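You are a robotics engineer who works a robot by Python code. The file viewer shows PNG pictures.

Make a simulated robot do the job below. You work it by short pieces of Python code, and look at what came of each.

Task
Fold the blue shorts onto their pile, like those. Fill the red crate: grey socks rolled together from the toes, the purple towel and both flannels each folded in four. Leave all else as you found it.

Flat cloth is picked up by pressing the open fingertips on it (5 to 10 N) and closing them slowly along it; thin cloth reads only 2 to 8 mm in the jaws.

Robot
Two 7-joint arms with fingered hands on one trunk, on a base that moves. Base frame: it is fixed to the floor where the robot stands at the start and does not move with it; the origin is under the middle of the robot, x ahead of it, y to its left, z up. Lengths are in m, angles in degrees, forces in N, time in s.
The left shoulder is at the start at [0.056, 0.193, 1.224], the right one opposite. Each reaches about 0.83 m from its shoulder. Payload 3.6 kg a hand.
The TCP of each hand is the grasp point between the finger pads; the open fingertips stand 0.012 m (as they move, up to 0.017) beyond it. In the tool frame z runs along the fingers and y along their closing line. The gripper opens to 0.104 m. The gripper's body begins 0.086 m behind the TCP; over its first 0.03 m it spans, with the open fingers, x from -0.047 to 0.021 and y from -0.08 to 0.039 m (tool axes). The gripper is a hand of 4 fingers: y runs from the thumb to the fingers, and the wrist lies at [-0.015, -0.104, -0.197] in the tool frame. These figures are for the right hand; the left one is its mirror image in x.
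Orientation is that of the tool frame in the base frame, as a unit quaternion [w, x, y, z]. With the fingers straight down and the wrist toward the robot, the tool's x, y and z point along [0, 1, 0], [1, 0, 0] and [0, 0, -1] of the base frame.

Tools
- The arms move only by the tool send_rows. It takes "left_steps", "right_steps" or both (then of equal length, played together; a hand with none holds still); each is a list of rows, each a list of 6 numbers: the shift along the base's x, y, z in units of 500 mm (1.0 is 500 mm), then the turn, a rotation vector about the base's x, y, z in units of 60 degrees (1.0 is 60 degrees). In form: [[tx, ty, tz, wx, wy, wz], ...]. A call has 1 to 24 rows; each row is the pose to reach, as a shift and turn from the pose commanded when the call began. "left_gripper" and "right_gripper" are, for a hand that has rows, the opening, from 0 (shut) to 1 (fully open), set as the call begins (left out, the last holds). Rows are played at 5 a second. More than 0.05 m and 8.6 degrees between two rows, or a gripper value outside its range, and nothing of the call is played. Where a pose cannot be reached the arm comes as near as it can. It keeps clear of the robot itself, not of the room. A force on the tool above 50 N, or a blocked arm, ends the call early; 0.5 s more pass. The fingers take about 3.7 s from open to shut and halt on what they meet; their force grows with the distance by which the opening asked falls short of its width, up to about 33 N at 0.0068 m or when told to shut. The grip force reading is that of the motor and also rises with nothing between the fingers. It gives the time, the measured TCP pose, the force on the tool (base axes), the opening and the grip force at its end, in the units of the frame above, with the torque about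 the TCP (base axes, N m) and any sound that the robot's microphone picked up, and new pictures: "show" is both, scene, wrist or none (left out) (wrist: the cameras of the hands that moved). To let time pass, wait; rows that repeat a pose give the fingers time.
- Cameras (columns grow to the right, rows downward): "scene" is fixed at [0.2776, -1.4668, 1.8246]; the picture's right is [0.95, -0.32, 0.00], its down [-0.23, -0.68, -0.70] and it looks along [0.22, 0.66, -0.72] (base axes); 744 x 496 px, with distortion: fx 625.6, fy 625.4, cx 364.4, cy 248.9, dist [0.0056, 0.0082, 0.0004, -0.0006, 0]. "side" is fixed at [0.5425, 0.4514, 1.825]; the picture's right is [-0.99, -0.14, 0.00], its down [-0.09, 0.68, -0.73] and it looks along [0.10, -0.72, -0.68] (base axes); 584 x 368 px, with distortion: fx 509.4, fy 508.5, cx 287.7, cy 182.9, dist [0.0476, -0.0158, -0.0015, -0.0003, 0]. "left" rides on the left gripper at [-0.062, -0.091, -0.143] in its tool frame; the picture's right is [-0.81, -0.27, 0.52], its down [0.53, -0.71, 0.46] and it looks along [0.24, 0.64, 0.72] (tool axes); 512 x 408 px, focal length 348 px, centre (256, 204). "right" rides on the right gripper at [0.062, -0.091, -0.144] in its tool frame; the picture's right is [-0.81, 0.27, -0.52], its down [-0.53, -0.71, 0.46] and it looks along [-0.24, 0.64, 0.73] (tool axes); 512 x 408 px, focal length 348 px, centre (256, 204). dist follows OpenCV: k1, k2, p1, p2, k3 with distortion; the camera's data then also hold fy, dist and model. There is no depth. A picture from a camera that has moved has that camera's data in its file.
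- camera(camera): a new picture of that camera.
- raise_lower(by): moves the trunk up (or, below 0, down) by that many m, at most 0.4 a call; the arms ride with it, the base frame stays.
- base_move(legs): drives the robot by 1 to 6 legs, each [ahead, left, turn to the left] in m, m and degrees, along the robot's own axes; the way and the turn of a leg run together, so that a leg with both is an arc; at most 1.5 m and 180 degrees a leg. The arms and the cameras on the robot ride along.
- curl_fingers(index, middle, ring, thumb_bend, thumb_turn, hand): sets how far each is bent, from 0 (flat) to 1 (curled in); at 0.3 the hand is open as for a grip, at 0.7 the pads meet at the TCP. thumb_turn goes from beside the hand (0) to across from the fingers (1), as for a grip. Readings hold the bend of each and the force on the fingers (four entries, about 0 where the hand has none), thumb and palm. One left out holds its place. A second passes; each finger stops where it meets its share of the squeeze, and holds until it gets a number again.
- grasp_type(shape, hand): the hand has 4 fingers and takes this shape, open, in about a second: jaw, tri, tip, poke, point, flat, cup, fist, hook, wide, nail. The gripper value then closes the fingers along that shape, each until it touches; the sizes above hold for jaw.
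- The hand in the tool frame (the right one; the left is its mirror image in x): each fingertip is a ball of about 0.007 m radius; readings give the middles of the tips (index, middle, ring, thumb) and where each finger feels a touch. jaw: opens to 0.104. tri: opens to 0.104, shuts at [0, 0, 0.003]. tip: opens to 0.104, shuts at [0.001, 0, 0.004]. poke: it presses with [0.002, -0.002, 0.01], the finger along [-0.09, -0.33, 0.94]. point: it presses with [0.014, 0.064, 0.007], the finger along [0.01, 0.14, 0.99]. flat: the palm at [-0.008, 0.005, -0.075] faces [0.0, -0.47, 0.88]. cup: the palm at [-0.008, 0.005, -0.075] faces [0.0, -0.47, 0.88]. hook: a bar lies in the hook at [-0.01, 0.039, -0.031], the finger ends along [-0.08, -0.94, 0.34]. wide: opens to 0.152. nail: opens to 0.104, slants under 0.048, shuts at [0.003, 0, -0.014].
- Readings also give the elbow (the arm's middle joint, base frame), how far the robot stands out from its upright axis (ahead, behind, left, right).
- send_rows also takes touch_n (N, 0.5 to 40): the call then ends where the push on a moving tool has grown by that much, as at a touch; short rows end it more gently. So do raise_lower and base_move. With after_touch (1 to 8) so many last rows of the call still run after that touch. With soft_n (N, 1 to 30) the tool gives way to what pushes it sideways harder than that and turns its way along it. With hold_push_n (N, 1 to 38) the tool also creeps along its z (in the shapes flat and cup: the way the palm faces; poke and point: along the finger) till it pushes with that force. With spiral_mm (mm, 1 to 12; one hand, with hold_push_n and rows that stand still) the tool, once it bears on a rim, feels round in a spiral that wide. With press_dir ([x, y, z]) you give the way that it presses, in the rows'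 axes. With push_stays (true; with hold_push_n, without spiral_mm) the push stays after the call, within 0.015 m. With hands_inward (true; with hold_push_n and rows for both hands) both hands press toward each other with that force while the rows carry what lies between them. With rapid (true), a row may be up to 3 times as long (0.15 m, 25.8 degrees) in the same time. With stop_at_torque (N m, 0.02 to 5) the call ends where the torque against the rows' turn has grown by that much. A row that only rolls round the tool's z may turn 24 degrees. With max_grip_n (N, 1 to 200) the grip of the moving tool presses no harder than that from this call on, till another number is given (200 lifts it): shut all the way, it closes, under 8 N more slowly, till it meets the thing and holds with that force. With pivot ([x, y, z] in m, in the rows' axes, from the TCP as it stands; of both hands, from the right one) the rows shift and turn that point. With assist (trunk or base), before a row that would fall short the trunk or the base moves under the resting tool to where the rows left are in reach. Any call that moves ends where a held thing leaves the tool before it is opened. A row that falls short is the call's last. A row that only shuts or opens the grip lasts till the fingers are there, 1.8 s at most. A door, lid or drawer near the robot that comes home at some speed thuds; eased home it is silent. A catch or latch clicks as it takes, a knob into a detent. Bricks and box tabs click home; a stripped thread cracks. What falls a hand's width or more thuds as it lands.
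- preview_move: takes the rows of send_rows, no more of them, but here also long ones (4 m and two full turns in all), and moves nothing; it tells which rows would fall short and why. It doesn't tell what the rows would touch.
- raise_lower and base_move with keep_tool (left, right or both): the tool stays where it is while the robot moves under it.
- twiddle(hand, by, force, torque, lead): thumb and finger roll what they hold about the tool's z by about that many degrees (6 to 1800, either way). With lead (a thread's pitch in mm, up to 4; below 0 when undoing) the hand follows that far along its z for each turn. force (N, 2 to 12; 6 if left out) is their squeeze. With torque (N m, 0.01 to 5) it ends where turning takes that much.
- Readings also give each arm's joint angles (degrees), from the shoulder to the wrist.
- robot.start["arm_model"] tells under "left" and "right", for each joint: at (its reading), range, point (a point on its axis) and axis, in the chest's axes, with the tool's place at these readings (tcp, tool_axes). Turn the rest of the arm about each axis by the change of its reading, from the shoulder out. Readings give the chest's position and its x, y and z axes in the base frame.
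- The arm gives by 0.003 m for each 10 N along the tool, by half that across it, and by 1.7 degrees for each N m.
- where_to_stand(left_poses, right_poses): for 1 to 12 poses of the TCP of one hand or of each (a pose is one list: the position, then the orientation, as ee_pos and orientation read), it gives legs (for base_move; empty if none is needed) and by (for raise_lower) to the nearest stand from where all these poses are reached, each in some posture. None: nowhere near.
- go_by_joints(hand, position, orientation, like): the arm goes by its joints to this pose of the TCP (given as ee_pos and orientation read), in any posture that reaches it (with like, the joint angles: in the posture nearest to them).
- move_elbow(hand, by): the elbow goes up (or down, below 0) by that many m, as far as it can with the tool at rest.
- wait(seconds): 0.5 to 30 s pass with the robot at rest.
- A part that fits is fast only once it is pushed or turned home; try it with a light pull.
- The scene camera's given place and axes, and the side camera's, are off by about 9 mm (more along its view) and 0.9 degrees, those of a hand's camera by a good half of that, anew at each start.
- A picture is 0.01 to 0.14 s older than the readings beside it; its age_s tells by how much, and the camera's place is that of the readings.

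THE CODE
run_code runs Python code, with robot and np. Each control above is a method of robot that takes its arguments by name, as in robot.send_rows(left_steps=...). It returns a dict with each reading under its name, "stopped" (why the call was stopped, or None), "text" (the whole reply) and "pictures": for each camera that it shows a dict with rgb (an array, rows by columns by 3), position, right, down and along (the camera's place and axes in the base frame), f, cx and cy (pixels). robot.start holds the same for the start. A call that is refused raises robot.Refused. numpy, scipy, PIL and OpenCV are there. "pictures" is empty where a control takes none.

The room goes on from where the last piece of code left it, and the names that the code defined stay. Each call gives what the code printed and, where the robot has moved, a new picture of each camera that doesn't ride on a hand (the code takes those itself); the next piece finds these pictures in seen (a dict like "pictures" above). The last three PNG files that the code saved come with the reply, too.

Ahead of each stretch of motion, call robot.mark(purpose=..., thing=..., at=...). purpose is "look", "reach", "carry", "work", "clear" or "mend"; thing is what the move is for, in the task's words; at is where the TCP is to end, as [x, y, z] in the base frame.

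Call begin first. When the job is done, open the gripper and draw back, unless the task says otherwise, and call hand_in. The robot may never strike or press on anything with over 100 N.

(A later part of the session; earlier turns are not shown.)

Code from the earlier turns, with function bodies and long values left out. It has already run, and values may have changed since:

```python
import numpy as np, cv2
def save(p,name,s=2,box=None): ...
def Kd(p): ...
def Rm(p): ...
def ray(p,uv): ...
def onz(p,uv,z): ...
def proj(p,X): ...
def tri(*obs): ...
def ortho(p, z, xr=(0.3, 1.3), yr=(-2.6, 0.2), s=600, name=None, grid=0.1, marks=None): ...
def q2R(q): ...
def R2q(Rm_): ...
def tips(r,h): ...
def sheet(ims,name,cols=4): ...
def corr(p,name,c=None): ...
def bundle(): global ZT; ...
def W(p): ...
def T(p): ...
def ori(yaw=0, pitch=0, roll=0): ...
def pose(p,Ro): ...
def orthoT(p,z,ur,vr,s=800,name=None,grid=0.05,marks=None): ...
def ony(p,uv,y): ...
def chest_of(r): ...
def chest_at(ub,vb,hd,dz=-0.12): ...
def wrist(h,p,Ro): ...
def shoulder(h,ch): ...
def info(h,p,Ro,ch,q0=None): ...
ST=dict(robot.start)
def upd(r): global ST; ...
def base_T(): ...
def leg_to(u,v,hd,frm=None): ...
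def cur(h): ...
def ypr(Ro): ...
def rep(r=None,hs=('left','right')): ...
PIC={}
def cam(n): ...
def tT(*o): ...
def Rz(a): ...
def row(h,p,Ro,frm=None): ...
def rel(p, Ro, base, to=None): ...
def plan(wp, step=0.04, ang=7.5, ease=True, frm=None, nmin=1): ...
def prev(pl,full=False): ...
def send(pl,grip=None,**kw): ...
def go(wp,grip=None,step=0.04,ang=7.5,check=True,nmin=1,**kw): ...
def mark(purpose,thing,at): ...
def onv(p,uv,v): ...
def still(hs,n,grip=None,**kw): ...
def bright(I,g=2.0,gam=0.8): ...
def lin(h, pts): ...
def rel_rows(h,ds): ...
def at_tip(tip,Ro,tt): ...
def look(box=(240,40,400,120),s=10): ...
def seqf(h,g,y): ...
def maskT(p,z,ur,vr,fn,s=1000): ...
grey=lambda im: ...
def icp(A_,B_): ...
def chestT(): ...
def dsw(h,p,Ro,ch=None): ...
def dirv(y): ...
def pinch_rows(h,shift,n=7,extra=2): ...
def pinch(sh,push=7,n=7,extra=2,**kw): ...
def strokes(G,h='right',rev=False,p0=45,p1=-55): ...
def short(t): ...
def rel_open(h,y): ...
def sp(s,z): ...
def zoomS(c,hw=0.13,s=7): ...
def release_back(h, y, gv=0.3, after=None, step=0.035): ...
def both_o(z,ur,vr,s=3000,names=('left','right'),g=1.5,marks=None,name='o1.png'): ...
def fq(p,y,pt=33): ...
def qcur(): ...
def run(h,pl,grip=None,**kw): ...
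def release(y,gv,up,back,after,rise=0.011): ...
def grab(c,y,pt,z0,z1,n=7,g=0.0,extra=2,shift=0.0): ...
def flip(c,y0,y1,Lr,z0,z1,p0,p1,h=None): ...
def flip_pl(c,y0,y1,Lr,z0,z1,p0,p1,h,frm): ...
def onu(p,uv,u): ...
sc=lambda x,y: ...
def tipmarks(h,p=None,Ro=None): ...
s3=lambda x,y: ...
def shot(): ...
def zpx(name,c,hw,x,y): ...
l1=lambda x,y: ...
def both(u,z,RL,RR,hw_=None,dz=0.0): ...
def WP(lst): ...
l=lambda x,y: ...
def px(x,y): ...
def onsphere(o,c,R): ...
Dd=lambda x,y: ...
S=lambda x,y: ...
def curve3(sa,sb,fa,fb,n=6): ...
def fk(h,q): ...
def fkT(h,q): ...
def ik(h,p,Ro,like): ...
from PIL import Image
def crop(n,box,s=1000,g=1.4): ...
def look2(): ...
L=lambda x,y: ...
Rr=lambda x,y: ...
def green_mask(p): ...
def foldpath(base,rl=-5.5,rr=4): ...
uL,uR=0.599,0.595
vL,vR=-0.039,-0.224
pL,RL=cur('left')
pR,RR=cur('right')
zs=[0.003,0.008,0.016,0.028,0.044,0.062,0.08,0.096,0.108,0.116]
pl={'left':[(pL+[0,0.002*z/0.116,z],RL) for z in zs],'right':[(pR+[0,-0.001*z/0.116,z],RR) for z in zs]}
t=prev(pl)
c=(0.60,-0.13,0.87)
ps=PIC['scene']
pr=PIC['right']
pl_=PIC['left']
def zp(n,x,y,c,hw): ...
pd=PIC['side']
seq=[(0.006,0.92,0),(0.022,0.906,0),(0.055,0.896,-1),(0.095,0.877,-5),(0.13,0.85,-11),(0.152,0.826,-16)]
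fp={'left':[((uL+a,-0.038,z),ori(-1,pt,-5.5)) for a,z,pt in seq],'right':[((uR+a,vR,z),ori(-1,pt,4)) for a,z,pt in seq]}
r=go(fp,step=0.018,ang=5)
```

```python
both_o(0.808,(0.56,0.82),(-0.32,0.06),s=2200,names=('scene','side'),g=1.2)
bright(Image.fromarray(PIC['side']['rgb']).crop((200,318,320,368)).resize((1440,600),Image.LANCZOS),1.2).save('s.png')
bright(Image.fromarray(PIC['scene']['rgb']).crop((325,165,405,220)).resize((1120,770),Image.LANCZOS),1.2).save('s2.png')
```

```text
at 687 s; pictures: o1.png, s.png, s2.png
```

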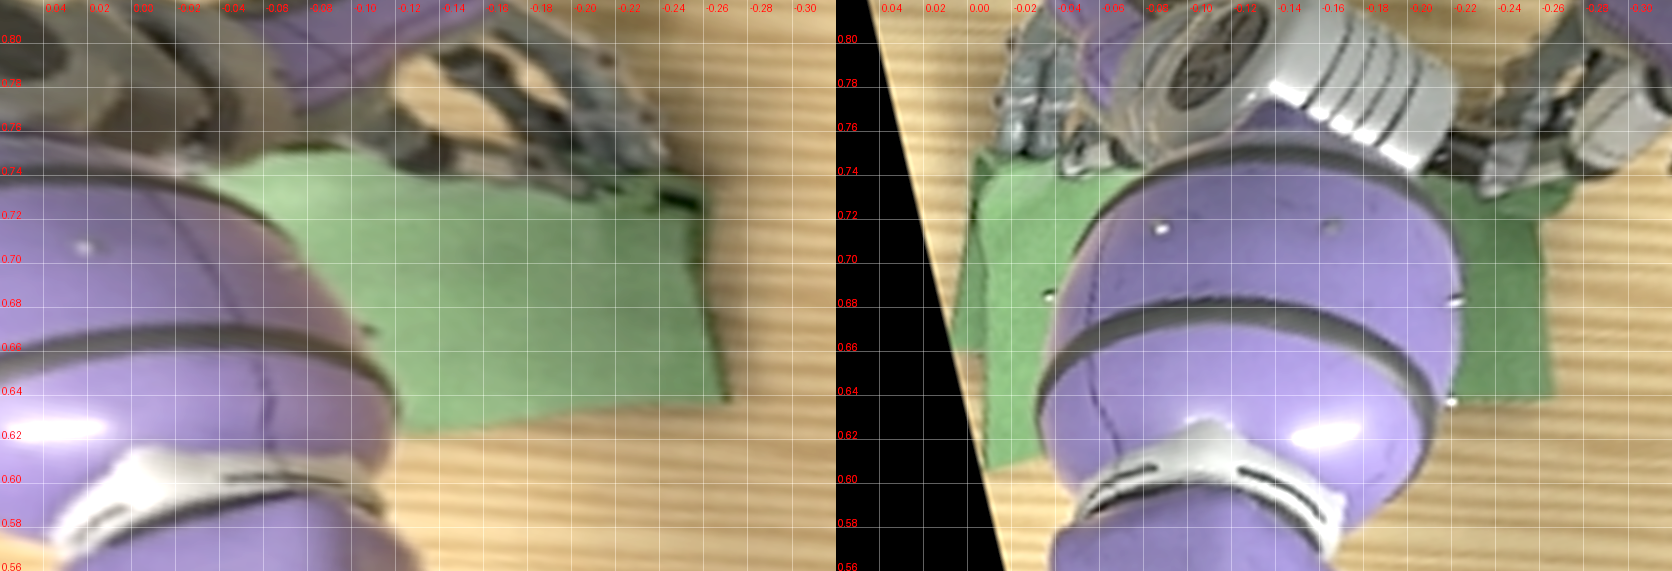

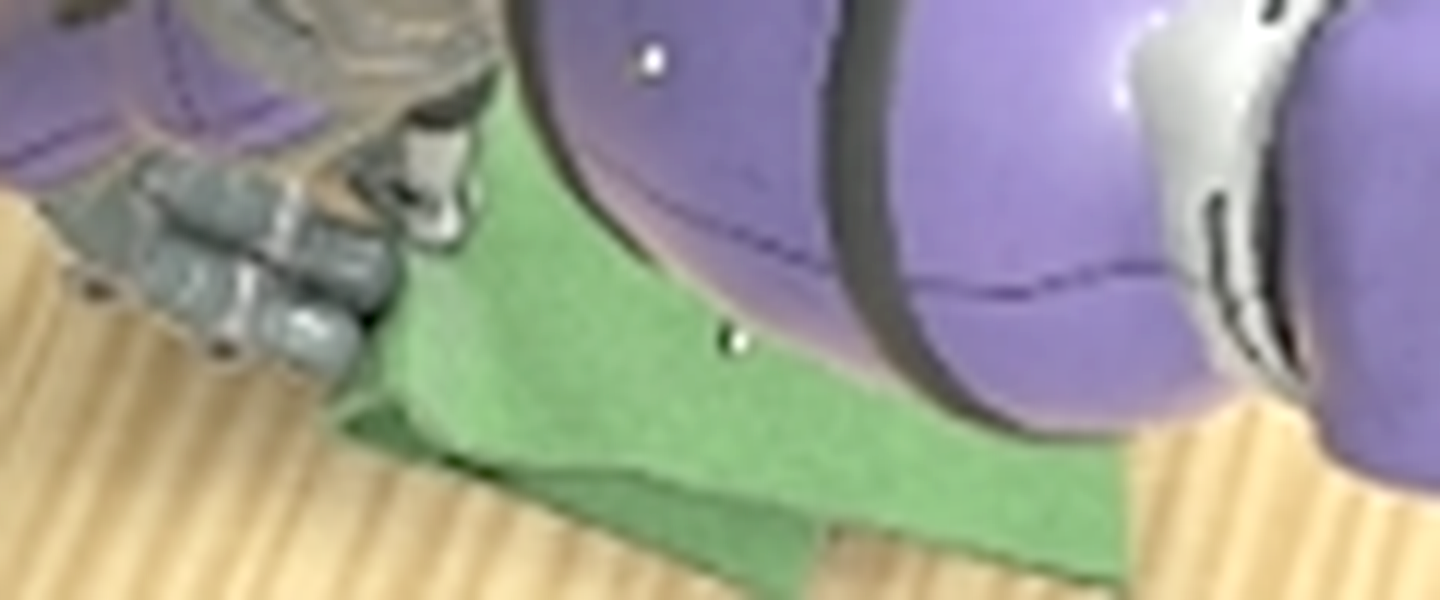

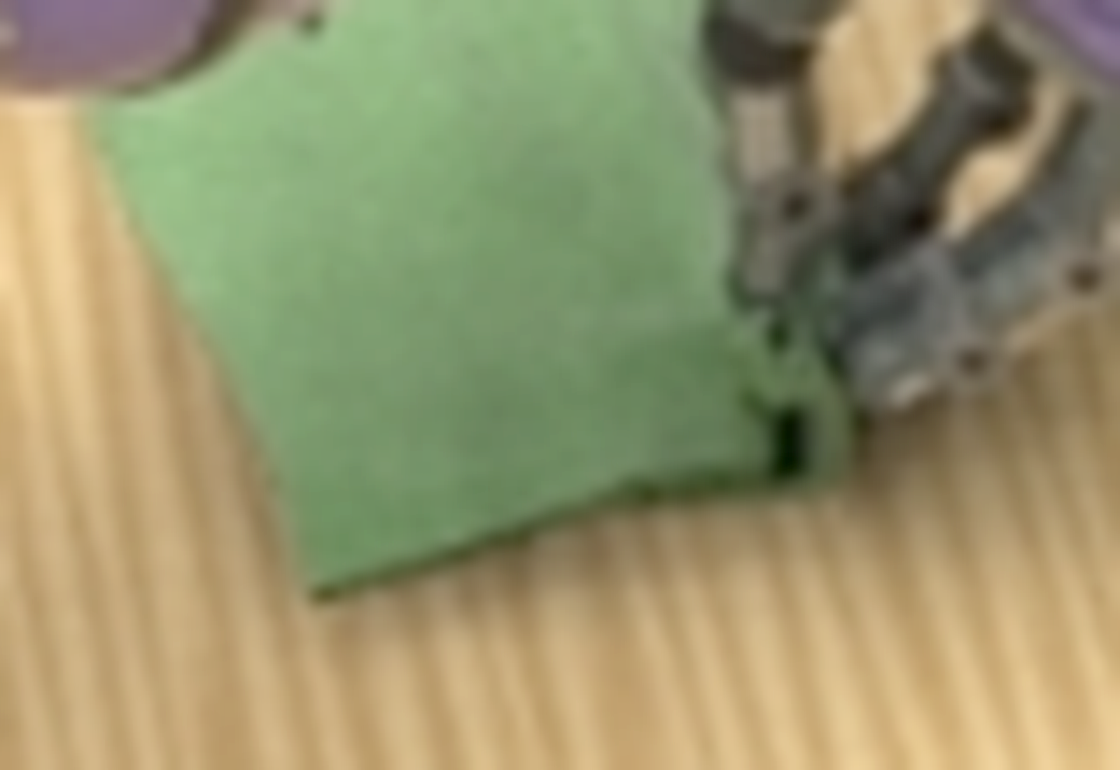

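```python
pL,_=cur('left'); pR,_=cur('right')
mark('clear','green flannel',pR+[0.0,0,0.1])
seq=((0,.002,-16),(.001,.004,-15),(.003,.006,-14),(.007,.008,-12),(.014,.011,-10),(.022,.017,-7),(.028,.028,-4),(.028,.044,-1),(.02,.06,2),(0.0,.074,3),(-0.025,.082,2),(-0.05,.086,0),(-0.065,.087,-1))
pl={'left':[(pL+[a,0,b],ori(-1,c,-5.5)) for a,b,c in seq],'right':[(pR+[a,0,b*1.15],ori(-1,c,4)) for a,b,c in seq]}
t=prev(pl); assert 'every row' in t,t
r=send(pl,grip={'left':0.35,'right':0.35}); rep(r)
look2(); cam('scene'); cam('side')
sheet([bright(orthoT(PIC[n],0.808,(0.56,0.84),(-0.32,0.06),2000,grid=0.02),1.15) for n in ('left','right','scene','side')],'o1.png',2)
```

```text
left p [ 0.686  -0.0374  0.9128] ypr [-0.6 -1.  -5.3] F [0.3, 0.4, 0.4] w 0.0372 gf 0.1 ff [0.0, 0.0, 0.0, 0.0, 0.0, 0.0] q [-37, 129, 52, 103, 67, -44, 69] elb [0.38 0.18 1.21]
right p [ 0.6821 -0.2241  0.926 ] ypr [-0.9 -0.7  4.2] F [-0.4, 0.6, 0.6] w 0.0371 gf 0.0 ff [0.0, 0.1, 0.0, 0.0, 0.1, 0.0] q [99, 15, -67, 91, 38, -88, 64] elb [ 0.44 -0.5   1.05]
base [ 0.086 -0.229 -2.85 ] t 690.1
at 690 s; pictures: scene, side, r.png, l.png, o1.png
```

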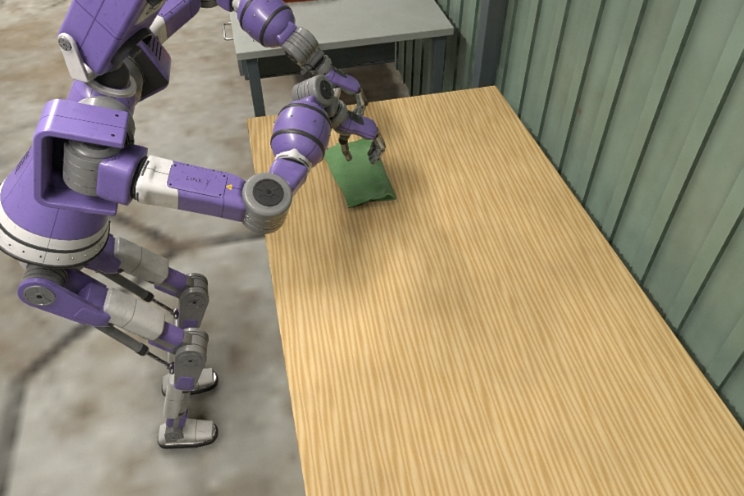

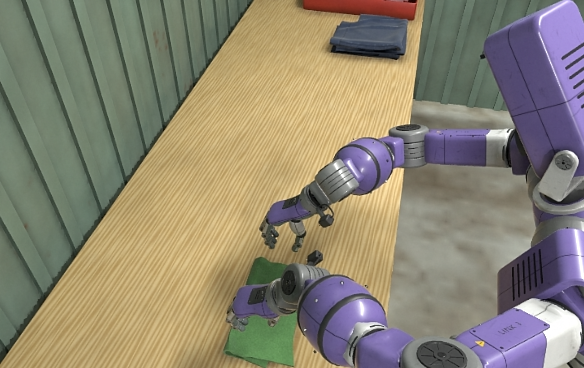

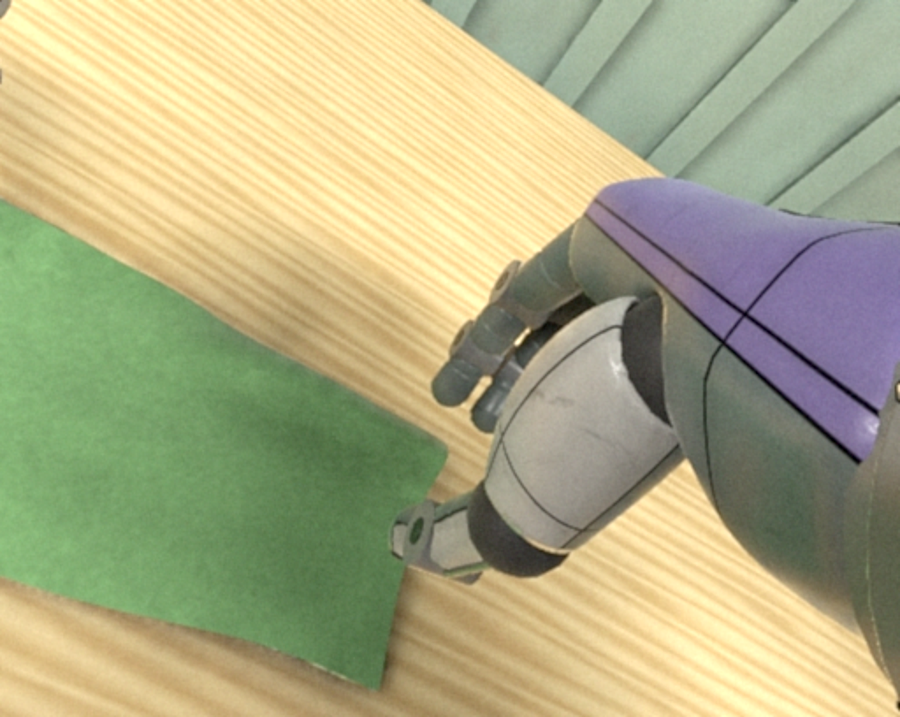

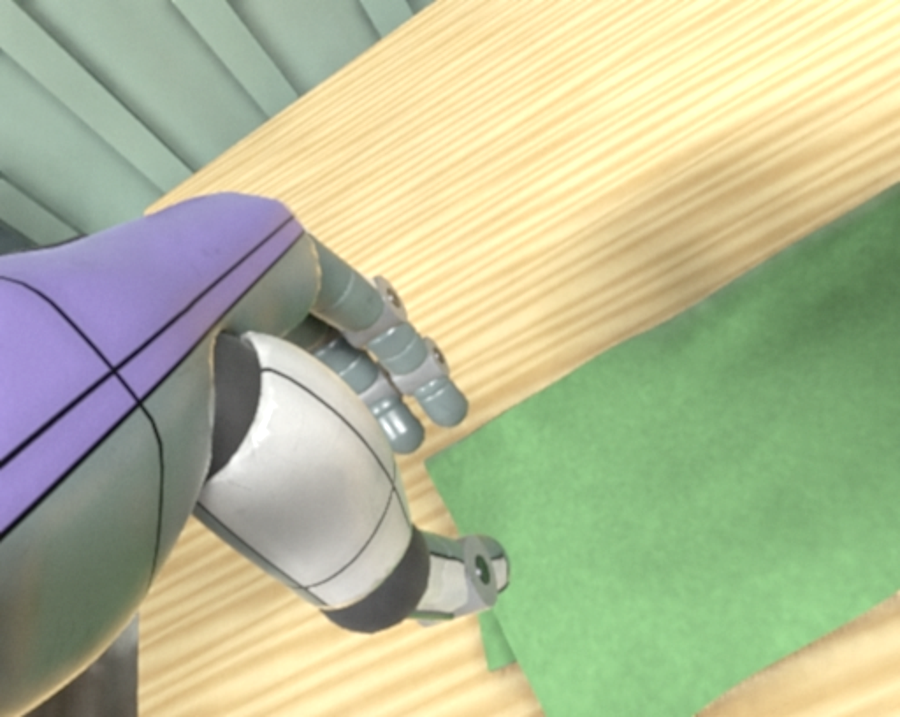

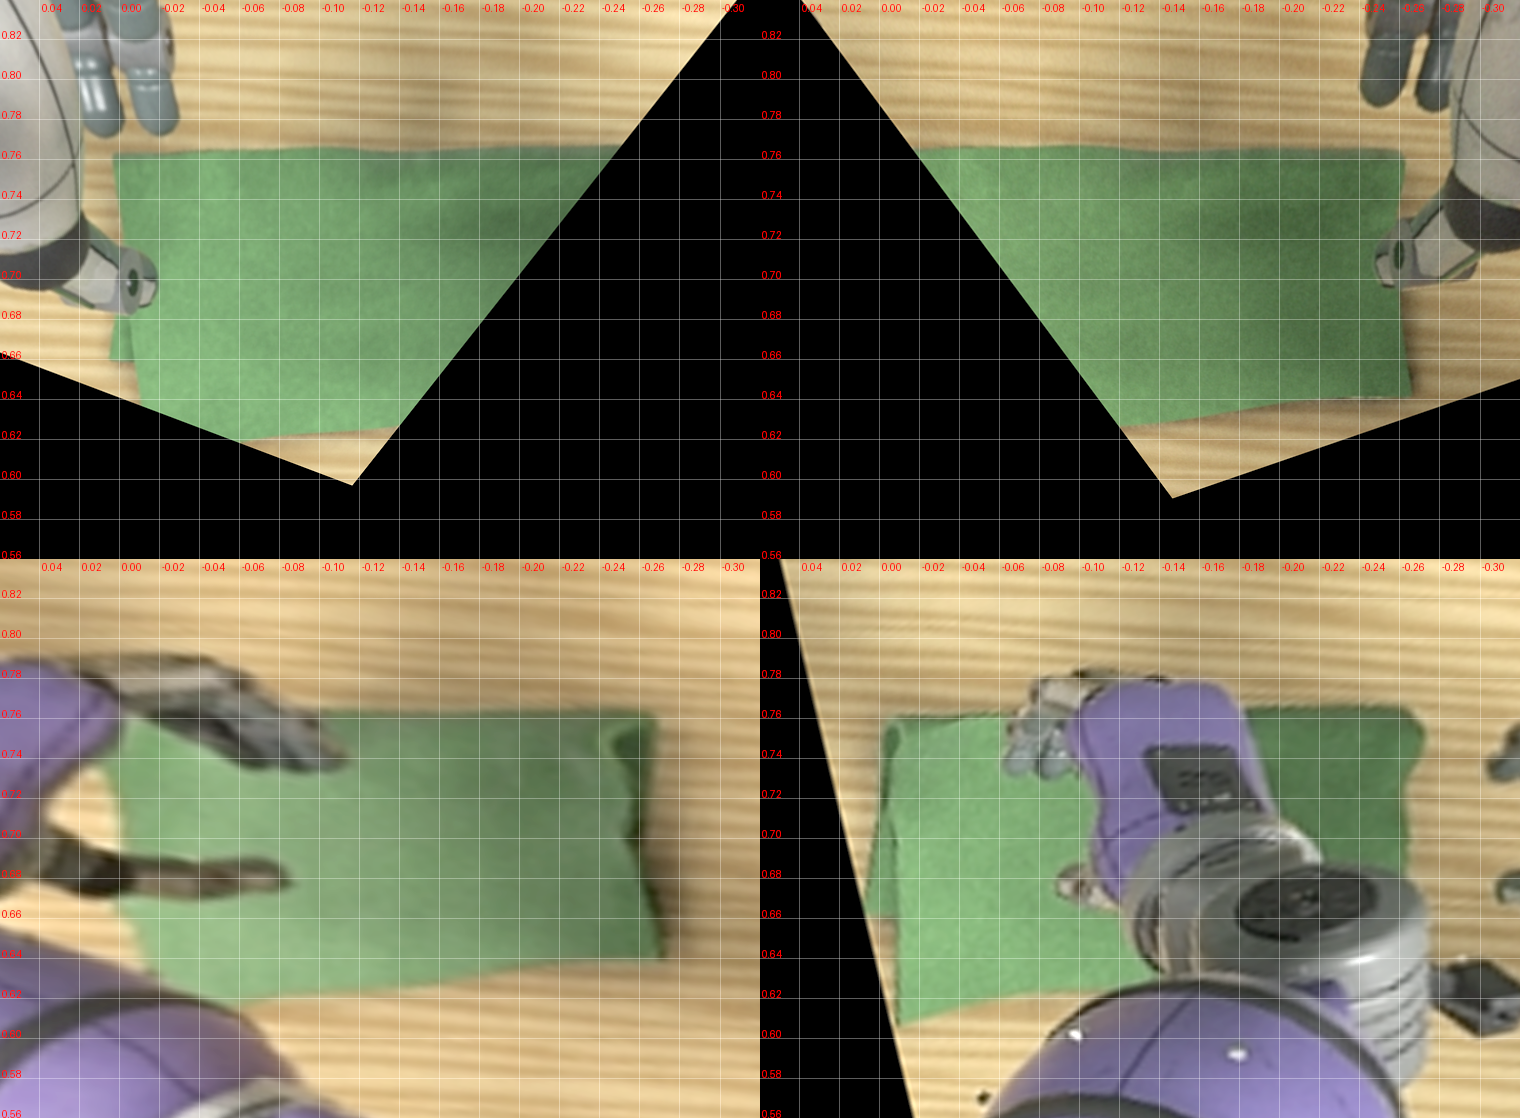

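```python
ft=np.array(ST['left_fingertips'])
def tcp_for(mid,R_): return np.array(mid)-R_@ft[1]
Ra=ori(13,-8,-10)
pa=tcp_for((0.6195,-0.033,0.8165),Ra)
print(pa,(pa+ft@Ra.T).round(4))
Rb=ori(0,-8,-10); pb=tcp_for((0.652,-0.022,0.8115),Rb); print(pb,(pb+ft@Rb.T).round(4))
mark('mend','green flannel',pa)
wp=[((0.62,-0.045,0.875),ori(7,-5,-8)),(pa+[0,0,0.012],Ra)]
print(prev(plan({'left':wp+[(pa,Ra),(pb,Rb)]},0.03)))
r=go({'left':wp},step=0.03)
look2()
both_o(0.805,(0.56,0.80),(-0.2,0.06),s=3000,names=('left','side'),g=1.15,marks=pa+ft@Ra.T)
```

```text
[ 0.597  -0.0473  0.8261] [[ 0.6216 -0.0484  0.8201]
 [ 0.6195 -0.033   0.8165]
 [ 0.6164 -0.0157  0.8175]
 [ 0.5712 -0.0536  0.8275]]
[ 0.6269 -0.0309  0.8211] [[ 0.6506 -0.0375  0.8151]
 [ 0.652  -0.022   0.8115]
 [ 0.6529 -0.0045  0.8125]
 [ 0.6003 -0.0312  0.8225]]
every row is in reach
left p [ 0.5982 -0.047   0.8388] ypr [ 12.6  -7.8 -10.1] F [-0.1, 0.0, -0.1] w 0.0372 gf 0.1 ff [0.1, 0.0, 0.1, 0.1, 0.0, 0.1] q [-44, 123, 49, 118, 50, -50, 97] elb [0.37 0.2  1.18]
base [ 0.086 -0.229 -2.85 ] t 692.4
at 692 s; pictures: scene, side, r.png, l.png, o1.png
```

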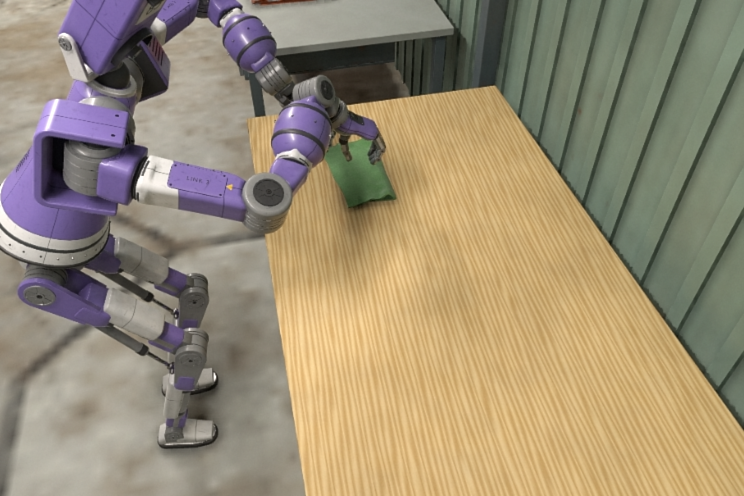

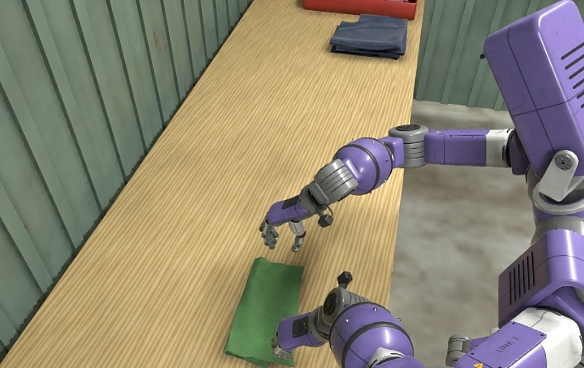

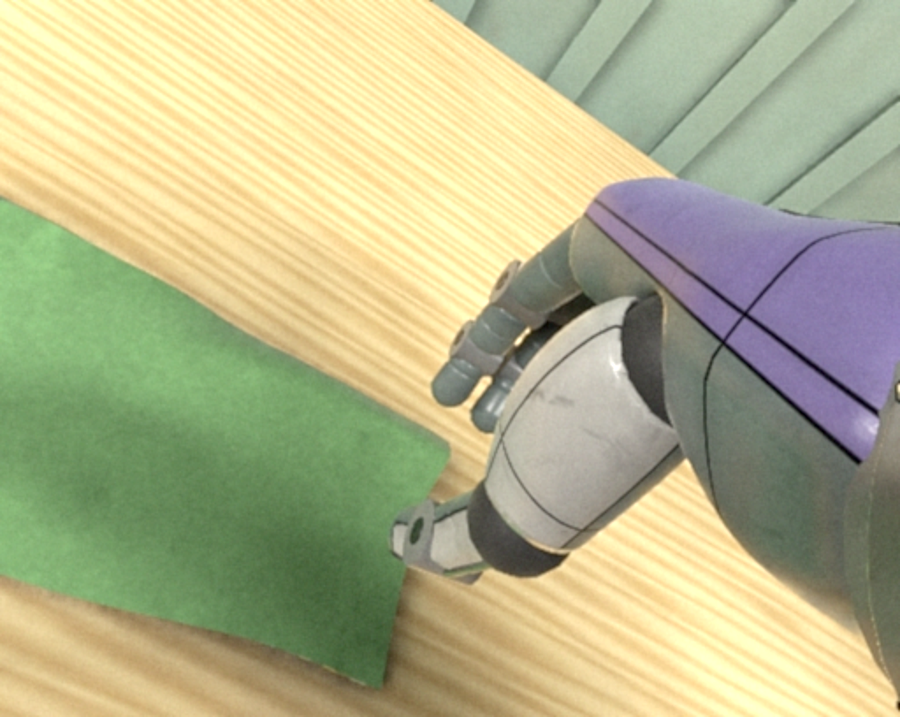

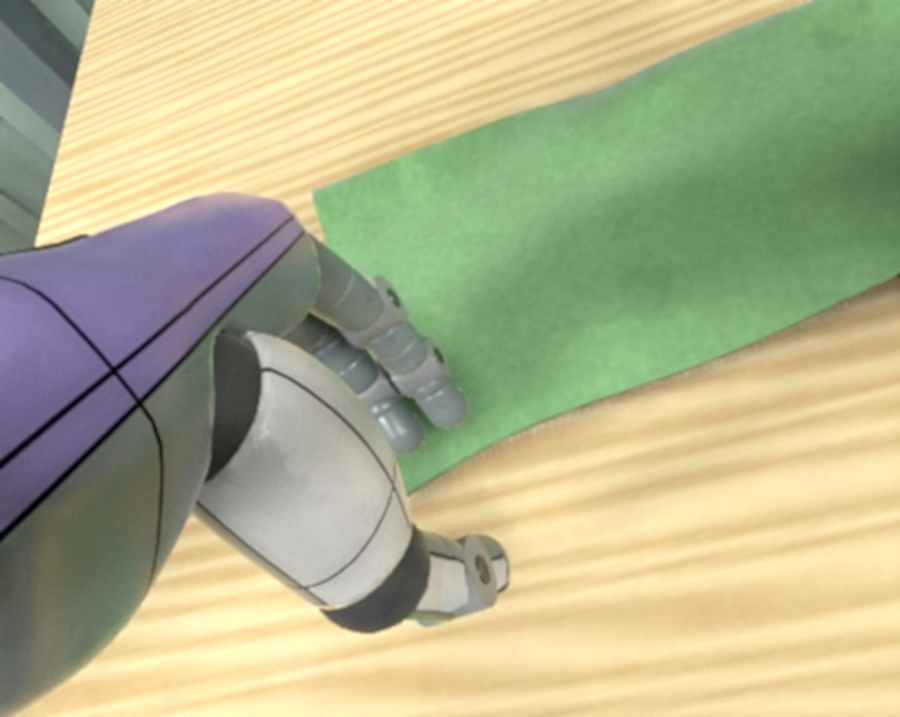

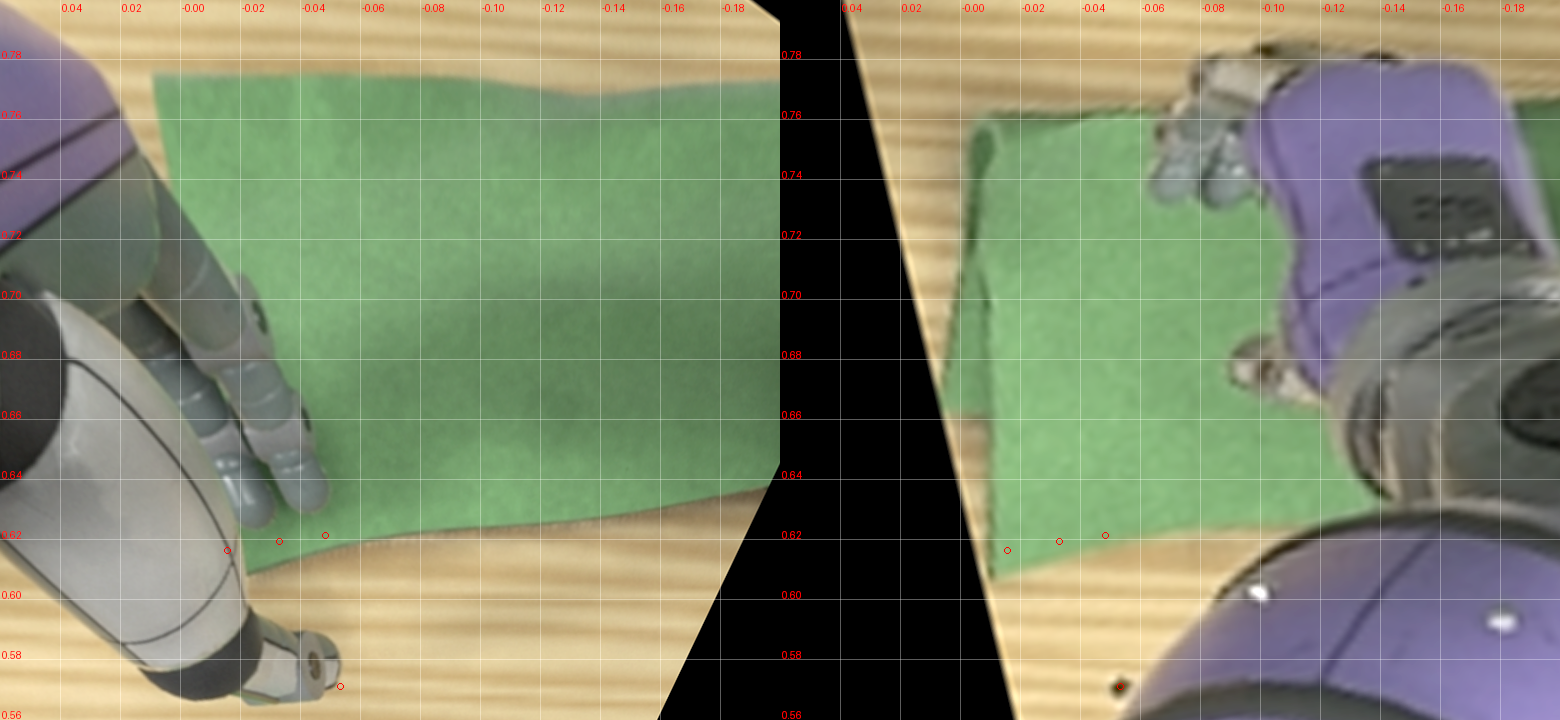

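```python
def tp(u,v,z,yaw): 
    R_=ori(yaw,-8,-10); return (tcp_for((u,v,z),R_),R_)
mark('mend','green flannel',tp(0.652,-0.025,0.812,0)[0])
r=run('left',[tp(0.620,-0.035,0.820,13),tp(0.620,-0.035,0.8145,13),tp(0.620,-0.035,0.8125,13)])
n=6
pl=[tp(0.620,-0.035,0.812,13)]+[tp(0.620+0.02*(i+1)/n,-0.035+0.006*(i+1)/n,0.812,13-7*(i+1)/n) for i in range(n)]
r=send({'left':pl},hold_push_n=3.5,press_dir=[0,0,-1]); rep(r,['left'])
print(tipmarks('left').round(4))
look2(); cam('side'); cam('scene')
both_o(0.807,(0.56,0.82),(-0.3,0.06),s=2300,names=('left','side'),g=1.15)
```

```text
left p [ 0.597  -0.0492  0.8214] ypr [13.2 -8.3 -9.9] F [0.2, 0.3, 0.6] w 0.0372 gf 0.0 ff [0.1, 0.0, 0.1, 0.1, 0.0, 0.0] q [-47, 125, 49, 117, 48, -49, 100] elb [0.38 0.19 1.17]
base [ 0.086 -0.229 -2.85 ] t 693.3 
left p [ 0.6158 -0.0408  0.8193] ypr [  6.1  -7.7 -10.1] F [-1.0, -0.2, 4.2] w 0.0366 gf 0.1 ff [0.1, 0.1, 0.0, 0.0, 0.1, 0.1] q [-46, 125, 47, 112, 52, -41, 89] elb [0.38 0.19 1.18]
base [ 0.086 -0.229 -2.85 ] t 695.2 
[[ 0.6402 -0.0448  0.8135]
 [ 0.6374 -0.029   0.8112]
 [ 0.6389 -0.0117  0.8108]
 [ 0.5894 -0.044   0.8205]]
at 695 s; pictures: scene, side, r.png, l.png, o1.png
```

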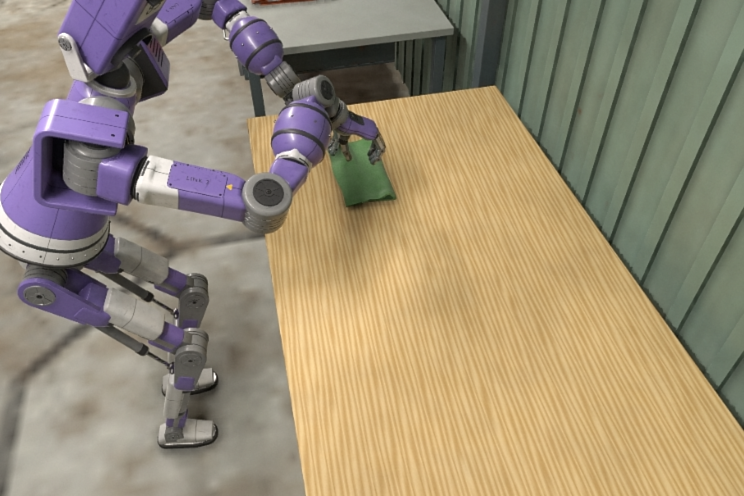

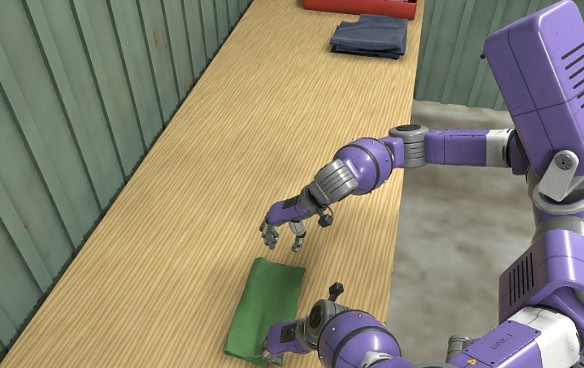

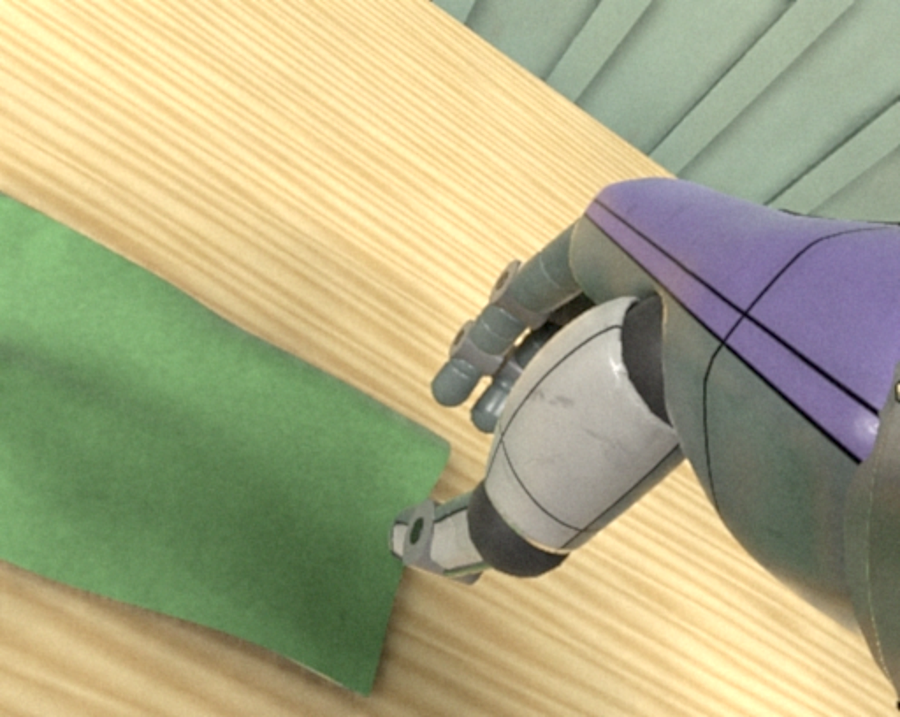

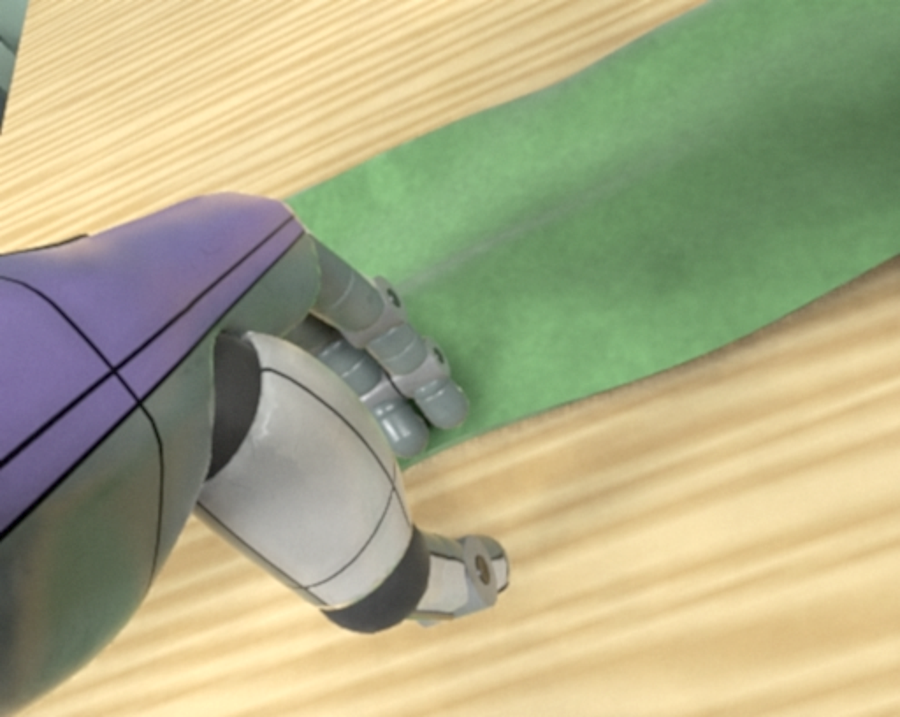

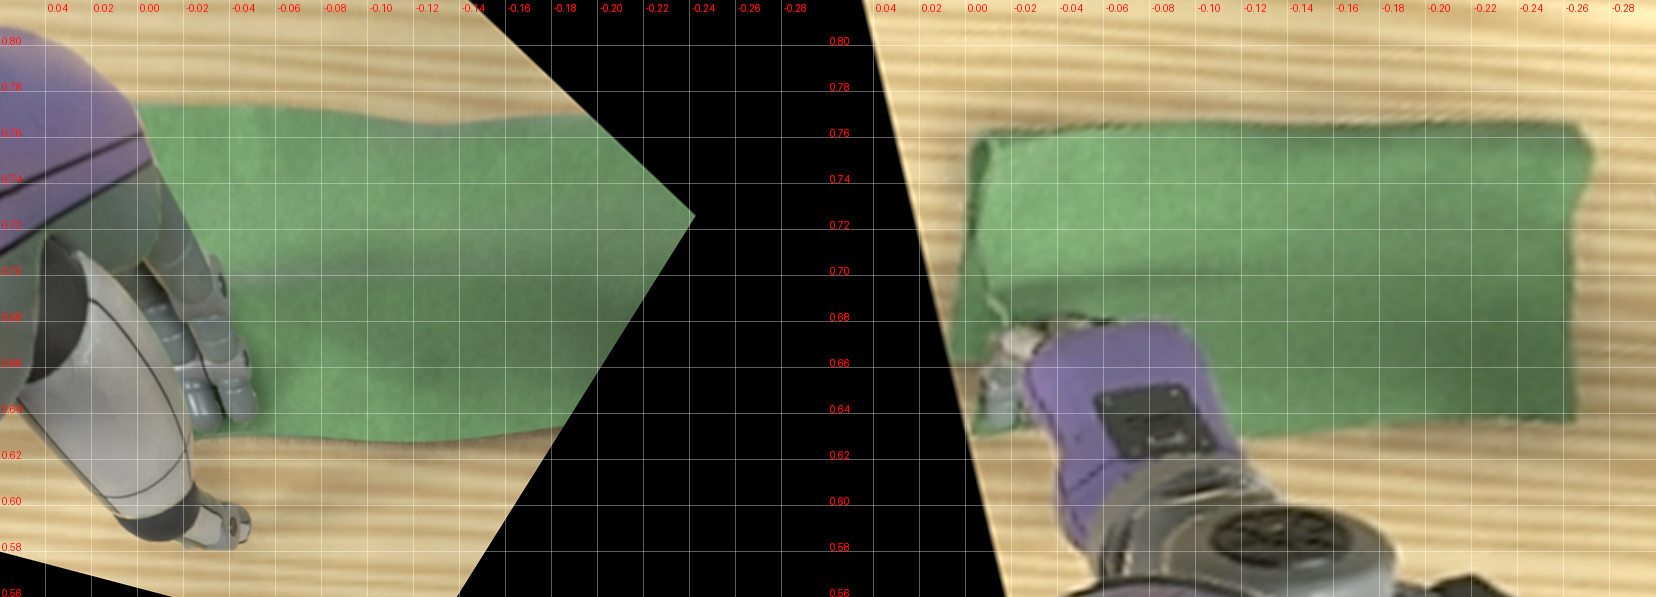

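```python
n=6
z0=float(cur('left')[0][2]+ (cur('left')[1]@ft[1])[2]); print(z0)
pl=[tp(0.640+0.017*(i+1)/n,-0.029+0.003*(i+1)/n,z0,6-6*(i+1)/n) for i in range(n)]
r=send({'left':pl},hold_push_n=3,press_dir=[0,0,-1]); rep(r,['left'])
print(tipmarks('left').round(4))
look2(); cam('side'); cam('scene')
both_o(0.807,(0.56,0.82),(-0.3,0.06),s=2300,names=('left','side'),g=1.15)
bright(Image.fromarray(PIC['side']['rgb']).crop((210,318,310,368)).resize((1400,700),Image.LANCZOS),1.2).save('r.png')
```

```text
0.8098743104951265
left p [ 0.6317 -0.0342  0.8194] ypr [ 0.2 -8.  -9.9] F [-0.5, 0.5, 3.1] w 0.0372 gf 0.1 ff [0.0, 0.0, 0.0, 0.1, 0.0, 0.0] q [-44, 127, 44, 106, 61, -34, 76] elb [0.38 0.19 1.18]
base [ 0.086 -0.229 -2.85 ] t 696.9 
[[ 0.6555 -0.0407  0.8135]
 [ 0.6556 -0.0251  0.8099]
 [ 0.6576 -0.0077  0.8108]
 [ 0.6051 -0.0347  0.8208]]
at 697 s; pictures: scene, side, l.png, o1.png, r.png
```

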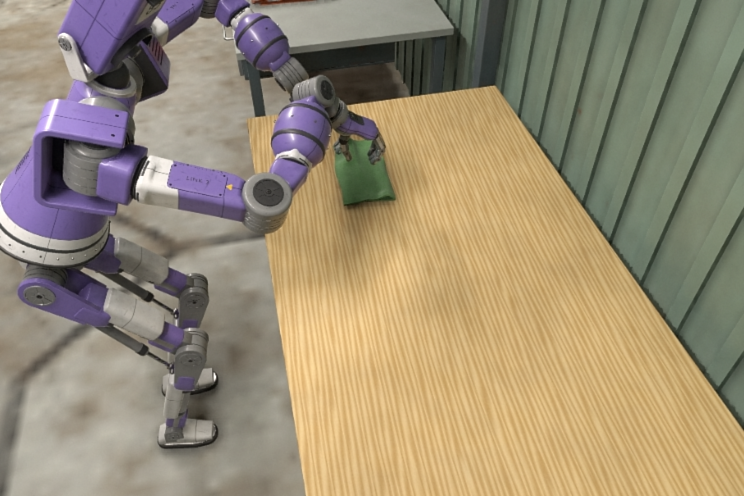

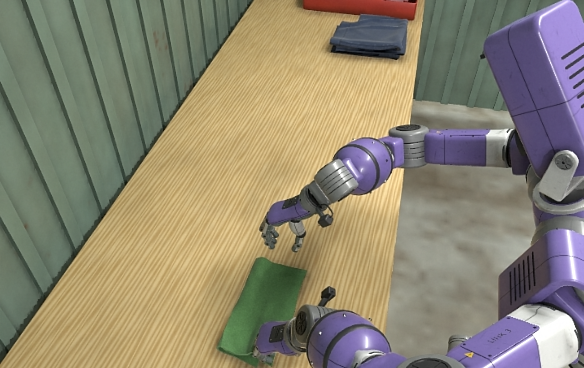

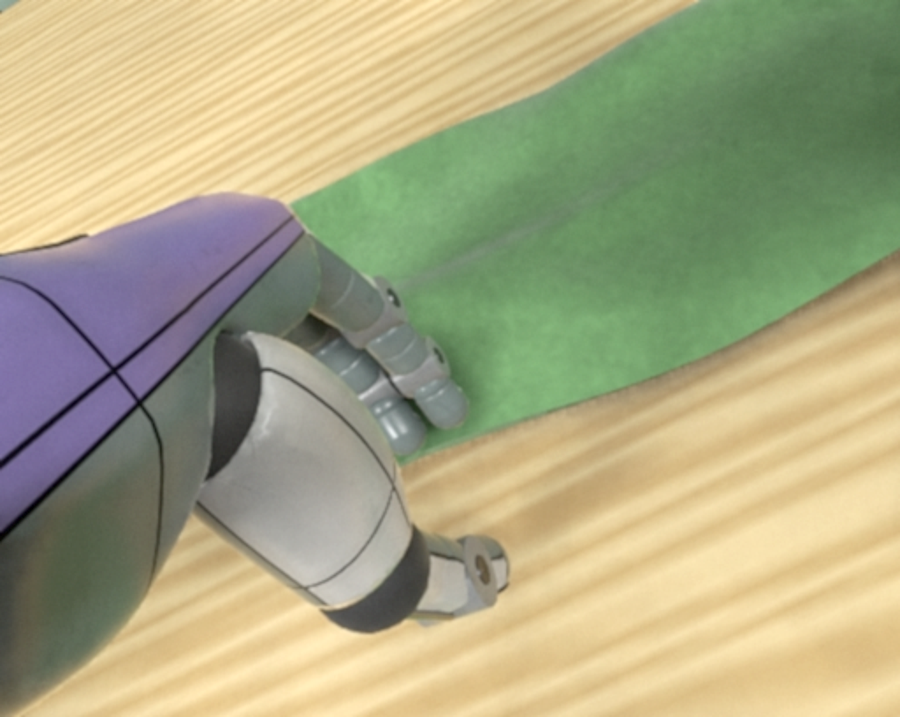

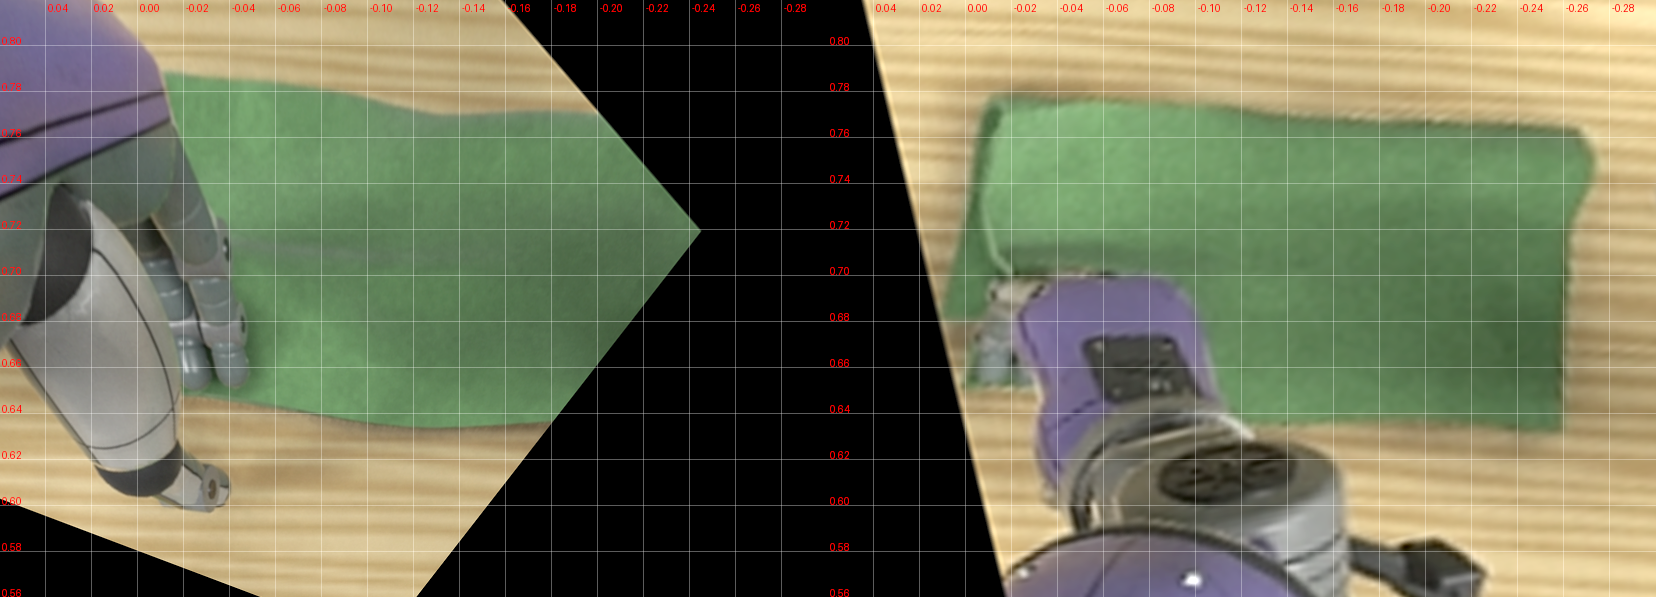

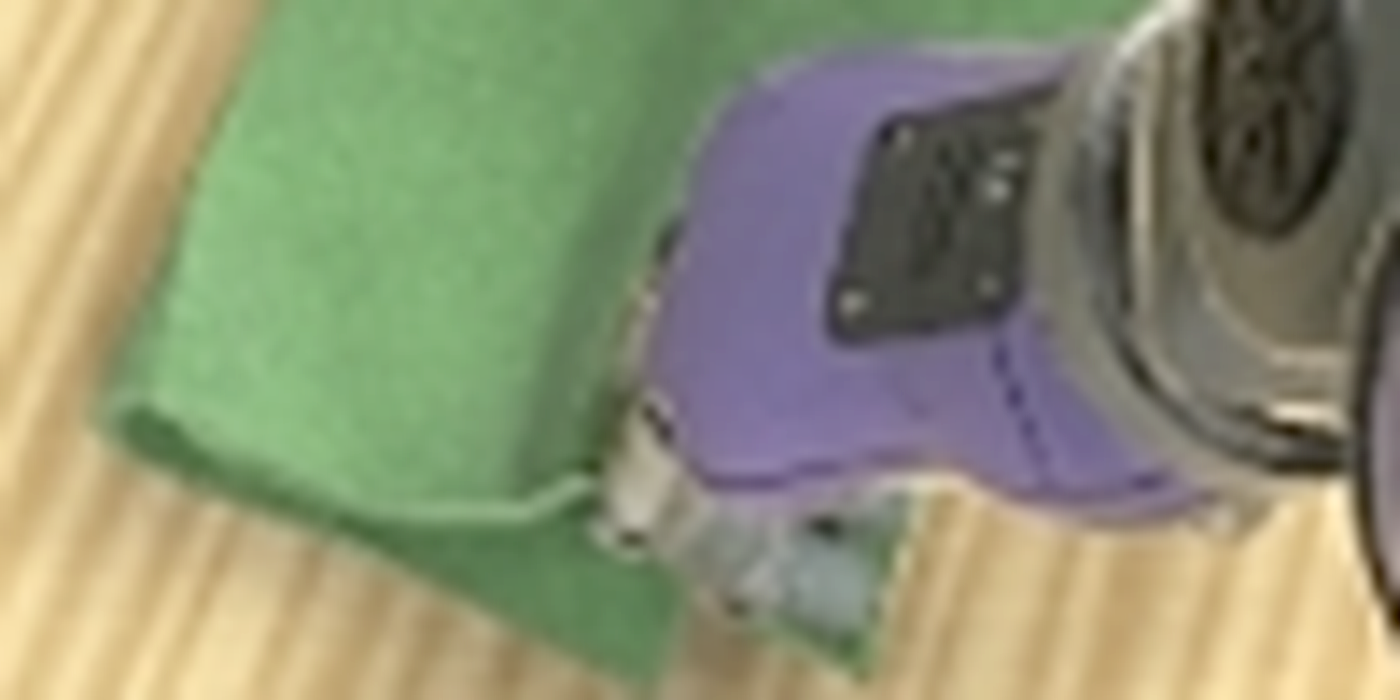

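```python
p0,R0_=cur('left')
mark('mend','green flannel',(0.712,-0.008,0.816))
r=go({'left':[(p0+[0,0,0.012],R0_),((0.655,-0.035,0.86),ori(-12,-2,-5)),((0.675,-0.04,0.875),ori(-22,4,0))]},step=0.02,ang=6)
look2(); cam('side'); cam('scene')
both_o(0.806,(0.58,0.82),(-0.14,0.06),s=4000,names=('left','side'),g=1.15)
bright(orthoT(PIC['side'],0.808,(0.56,0.84),(-0.32,0.06),2500,grid=0.02),1.15).save('r.png')
```

```text
left p [ 0.6752 -0.0401  0.8741] ypr [-22.4   3.5   0.1] F [-0.4, 0.6, 0.5] w 0.037 gf 0.1 ff [0.1, 0.0, 0.1, 0.0, 0.0, 0.0] q [-37, 128, 42, 104, 60, -26, 54] elb [0.38 0.18 1.21]
base [ 0.086 -0.229 -2.85 ] t 698.7
at 699 s; pictures: scene, side, l.png, o1.png, r.png
```

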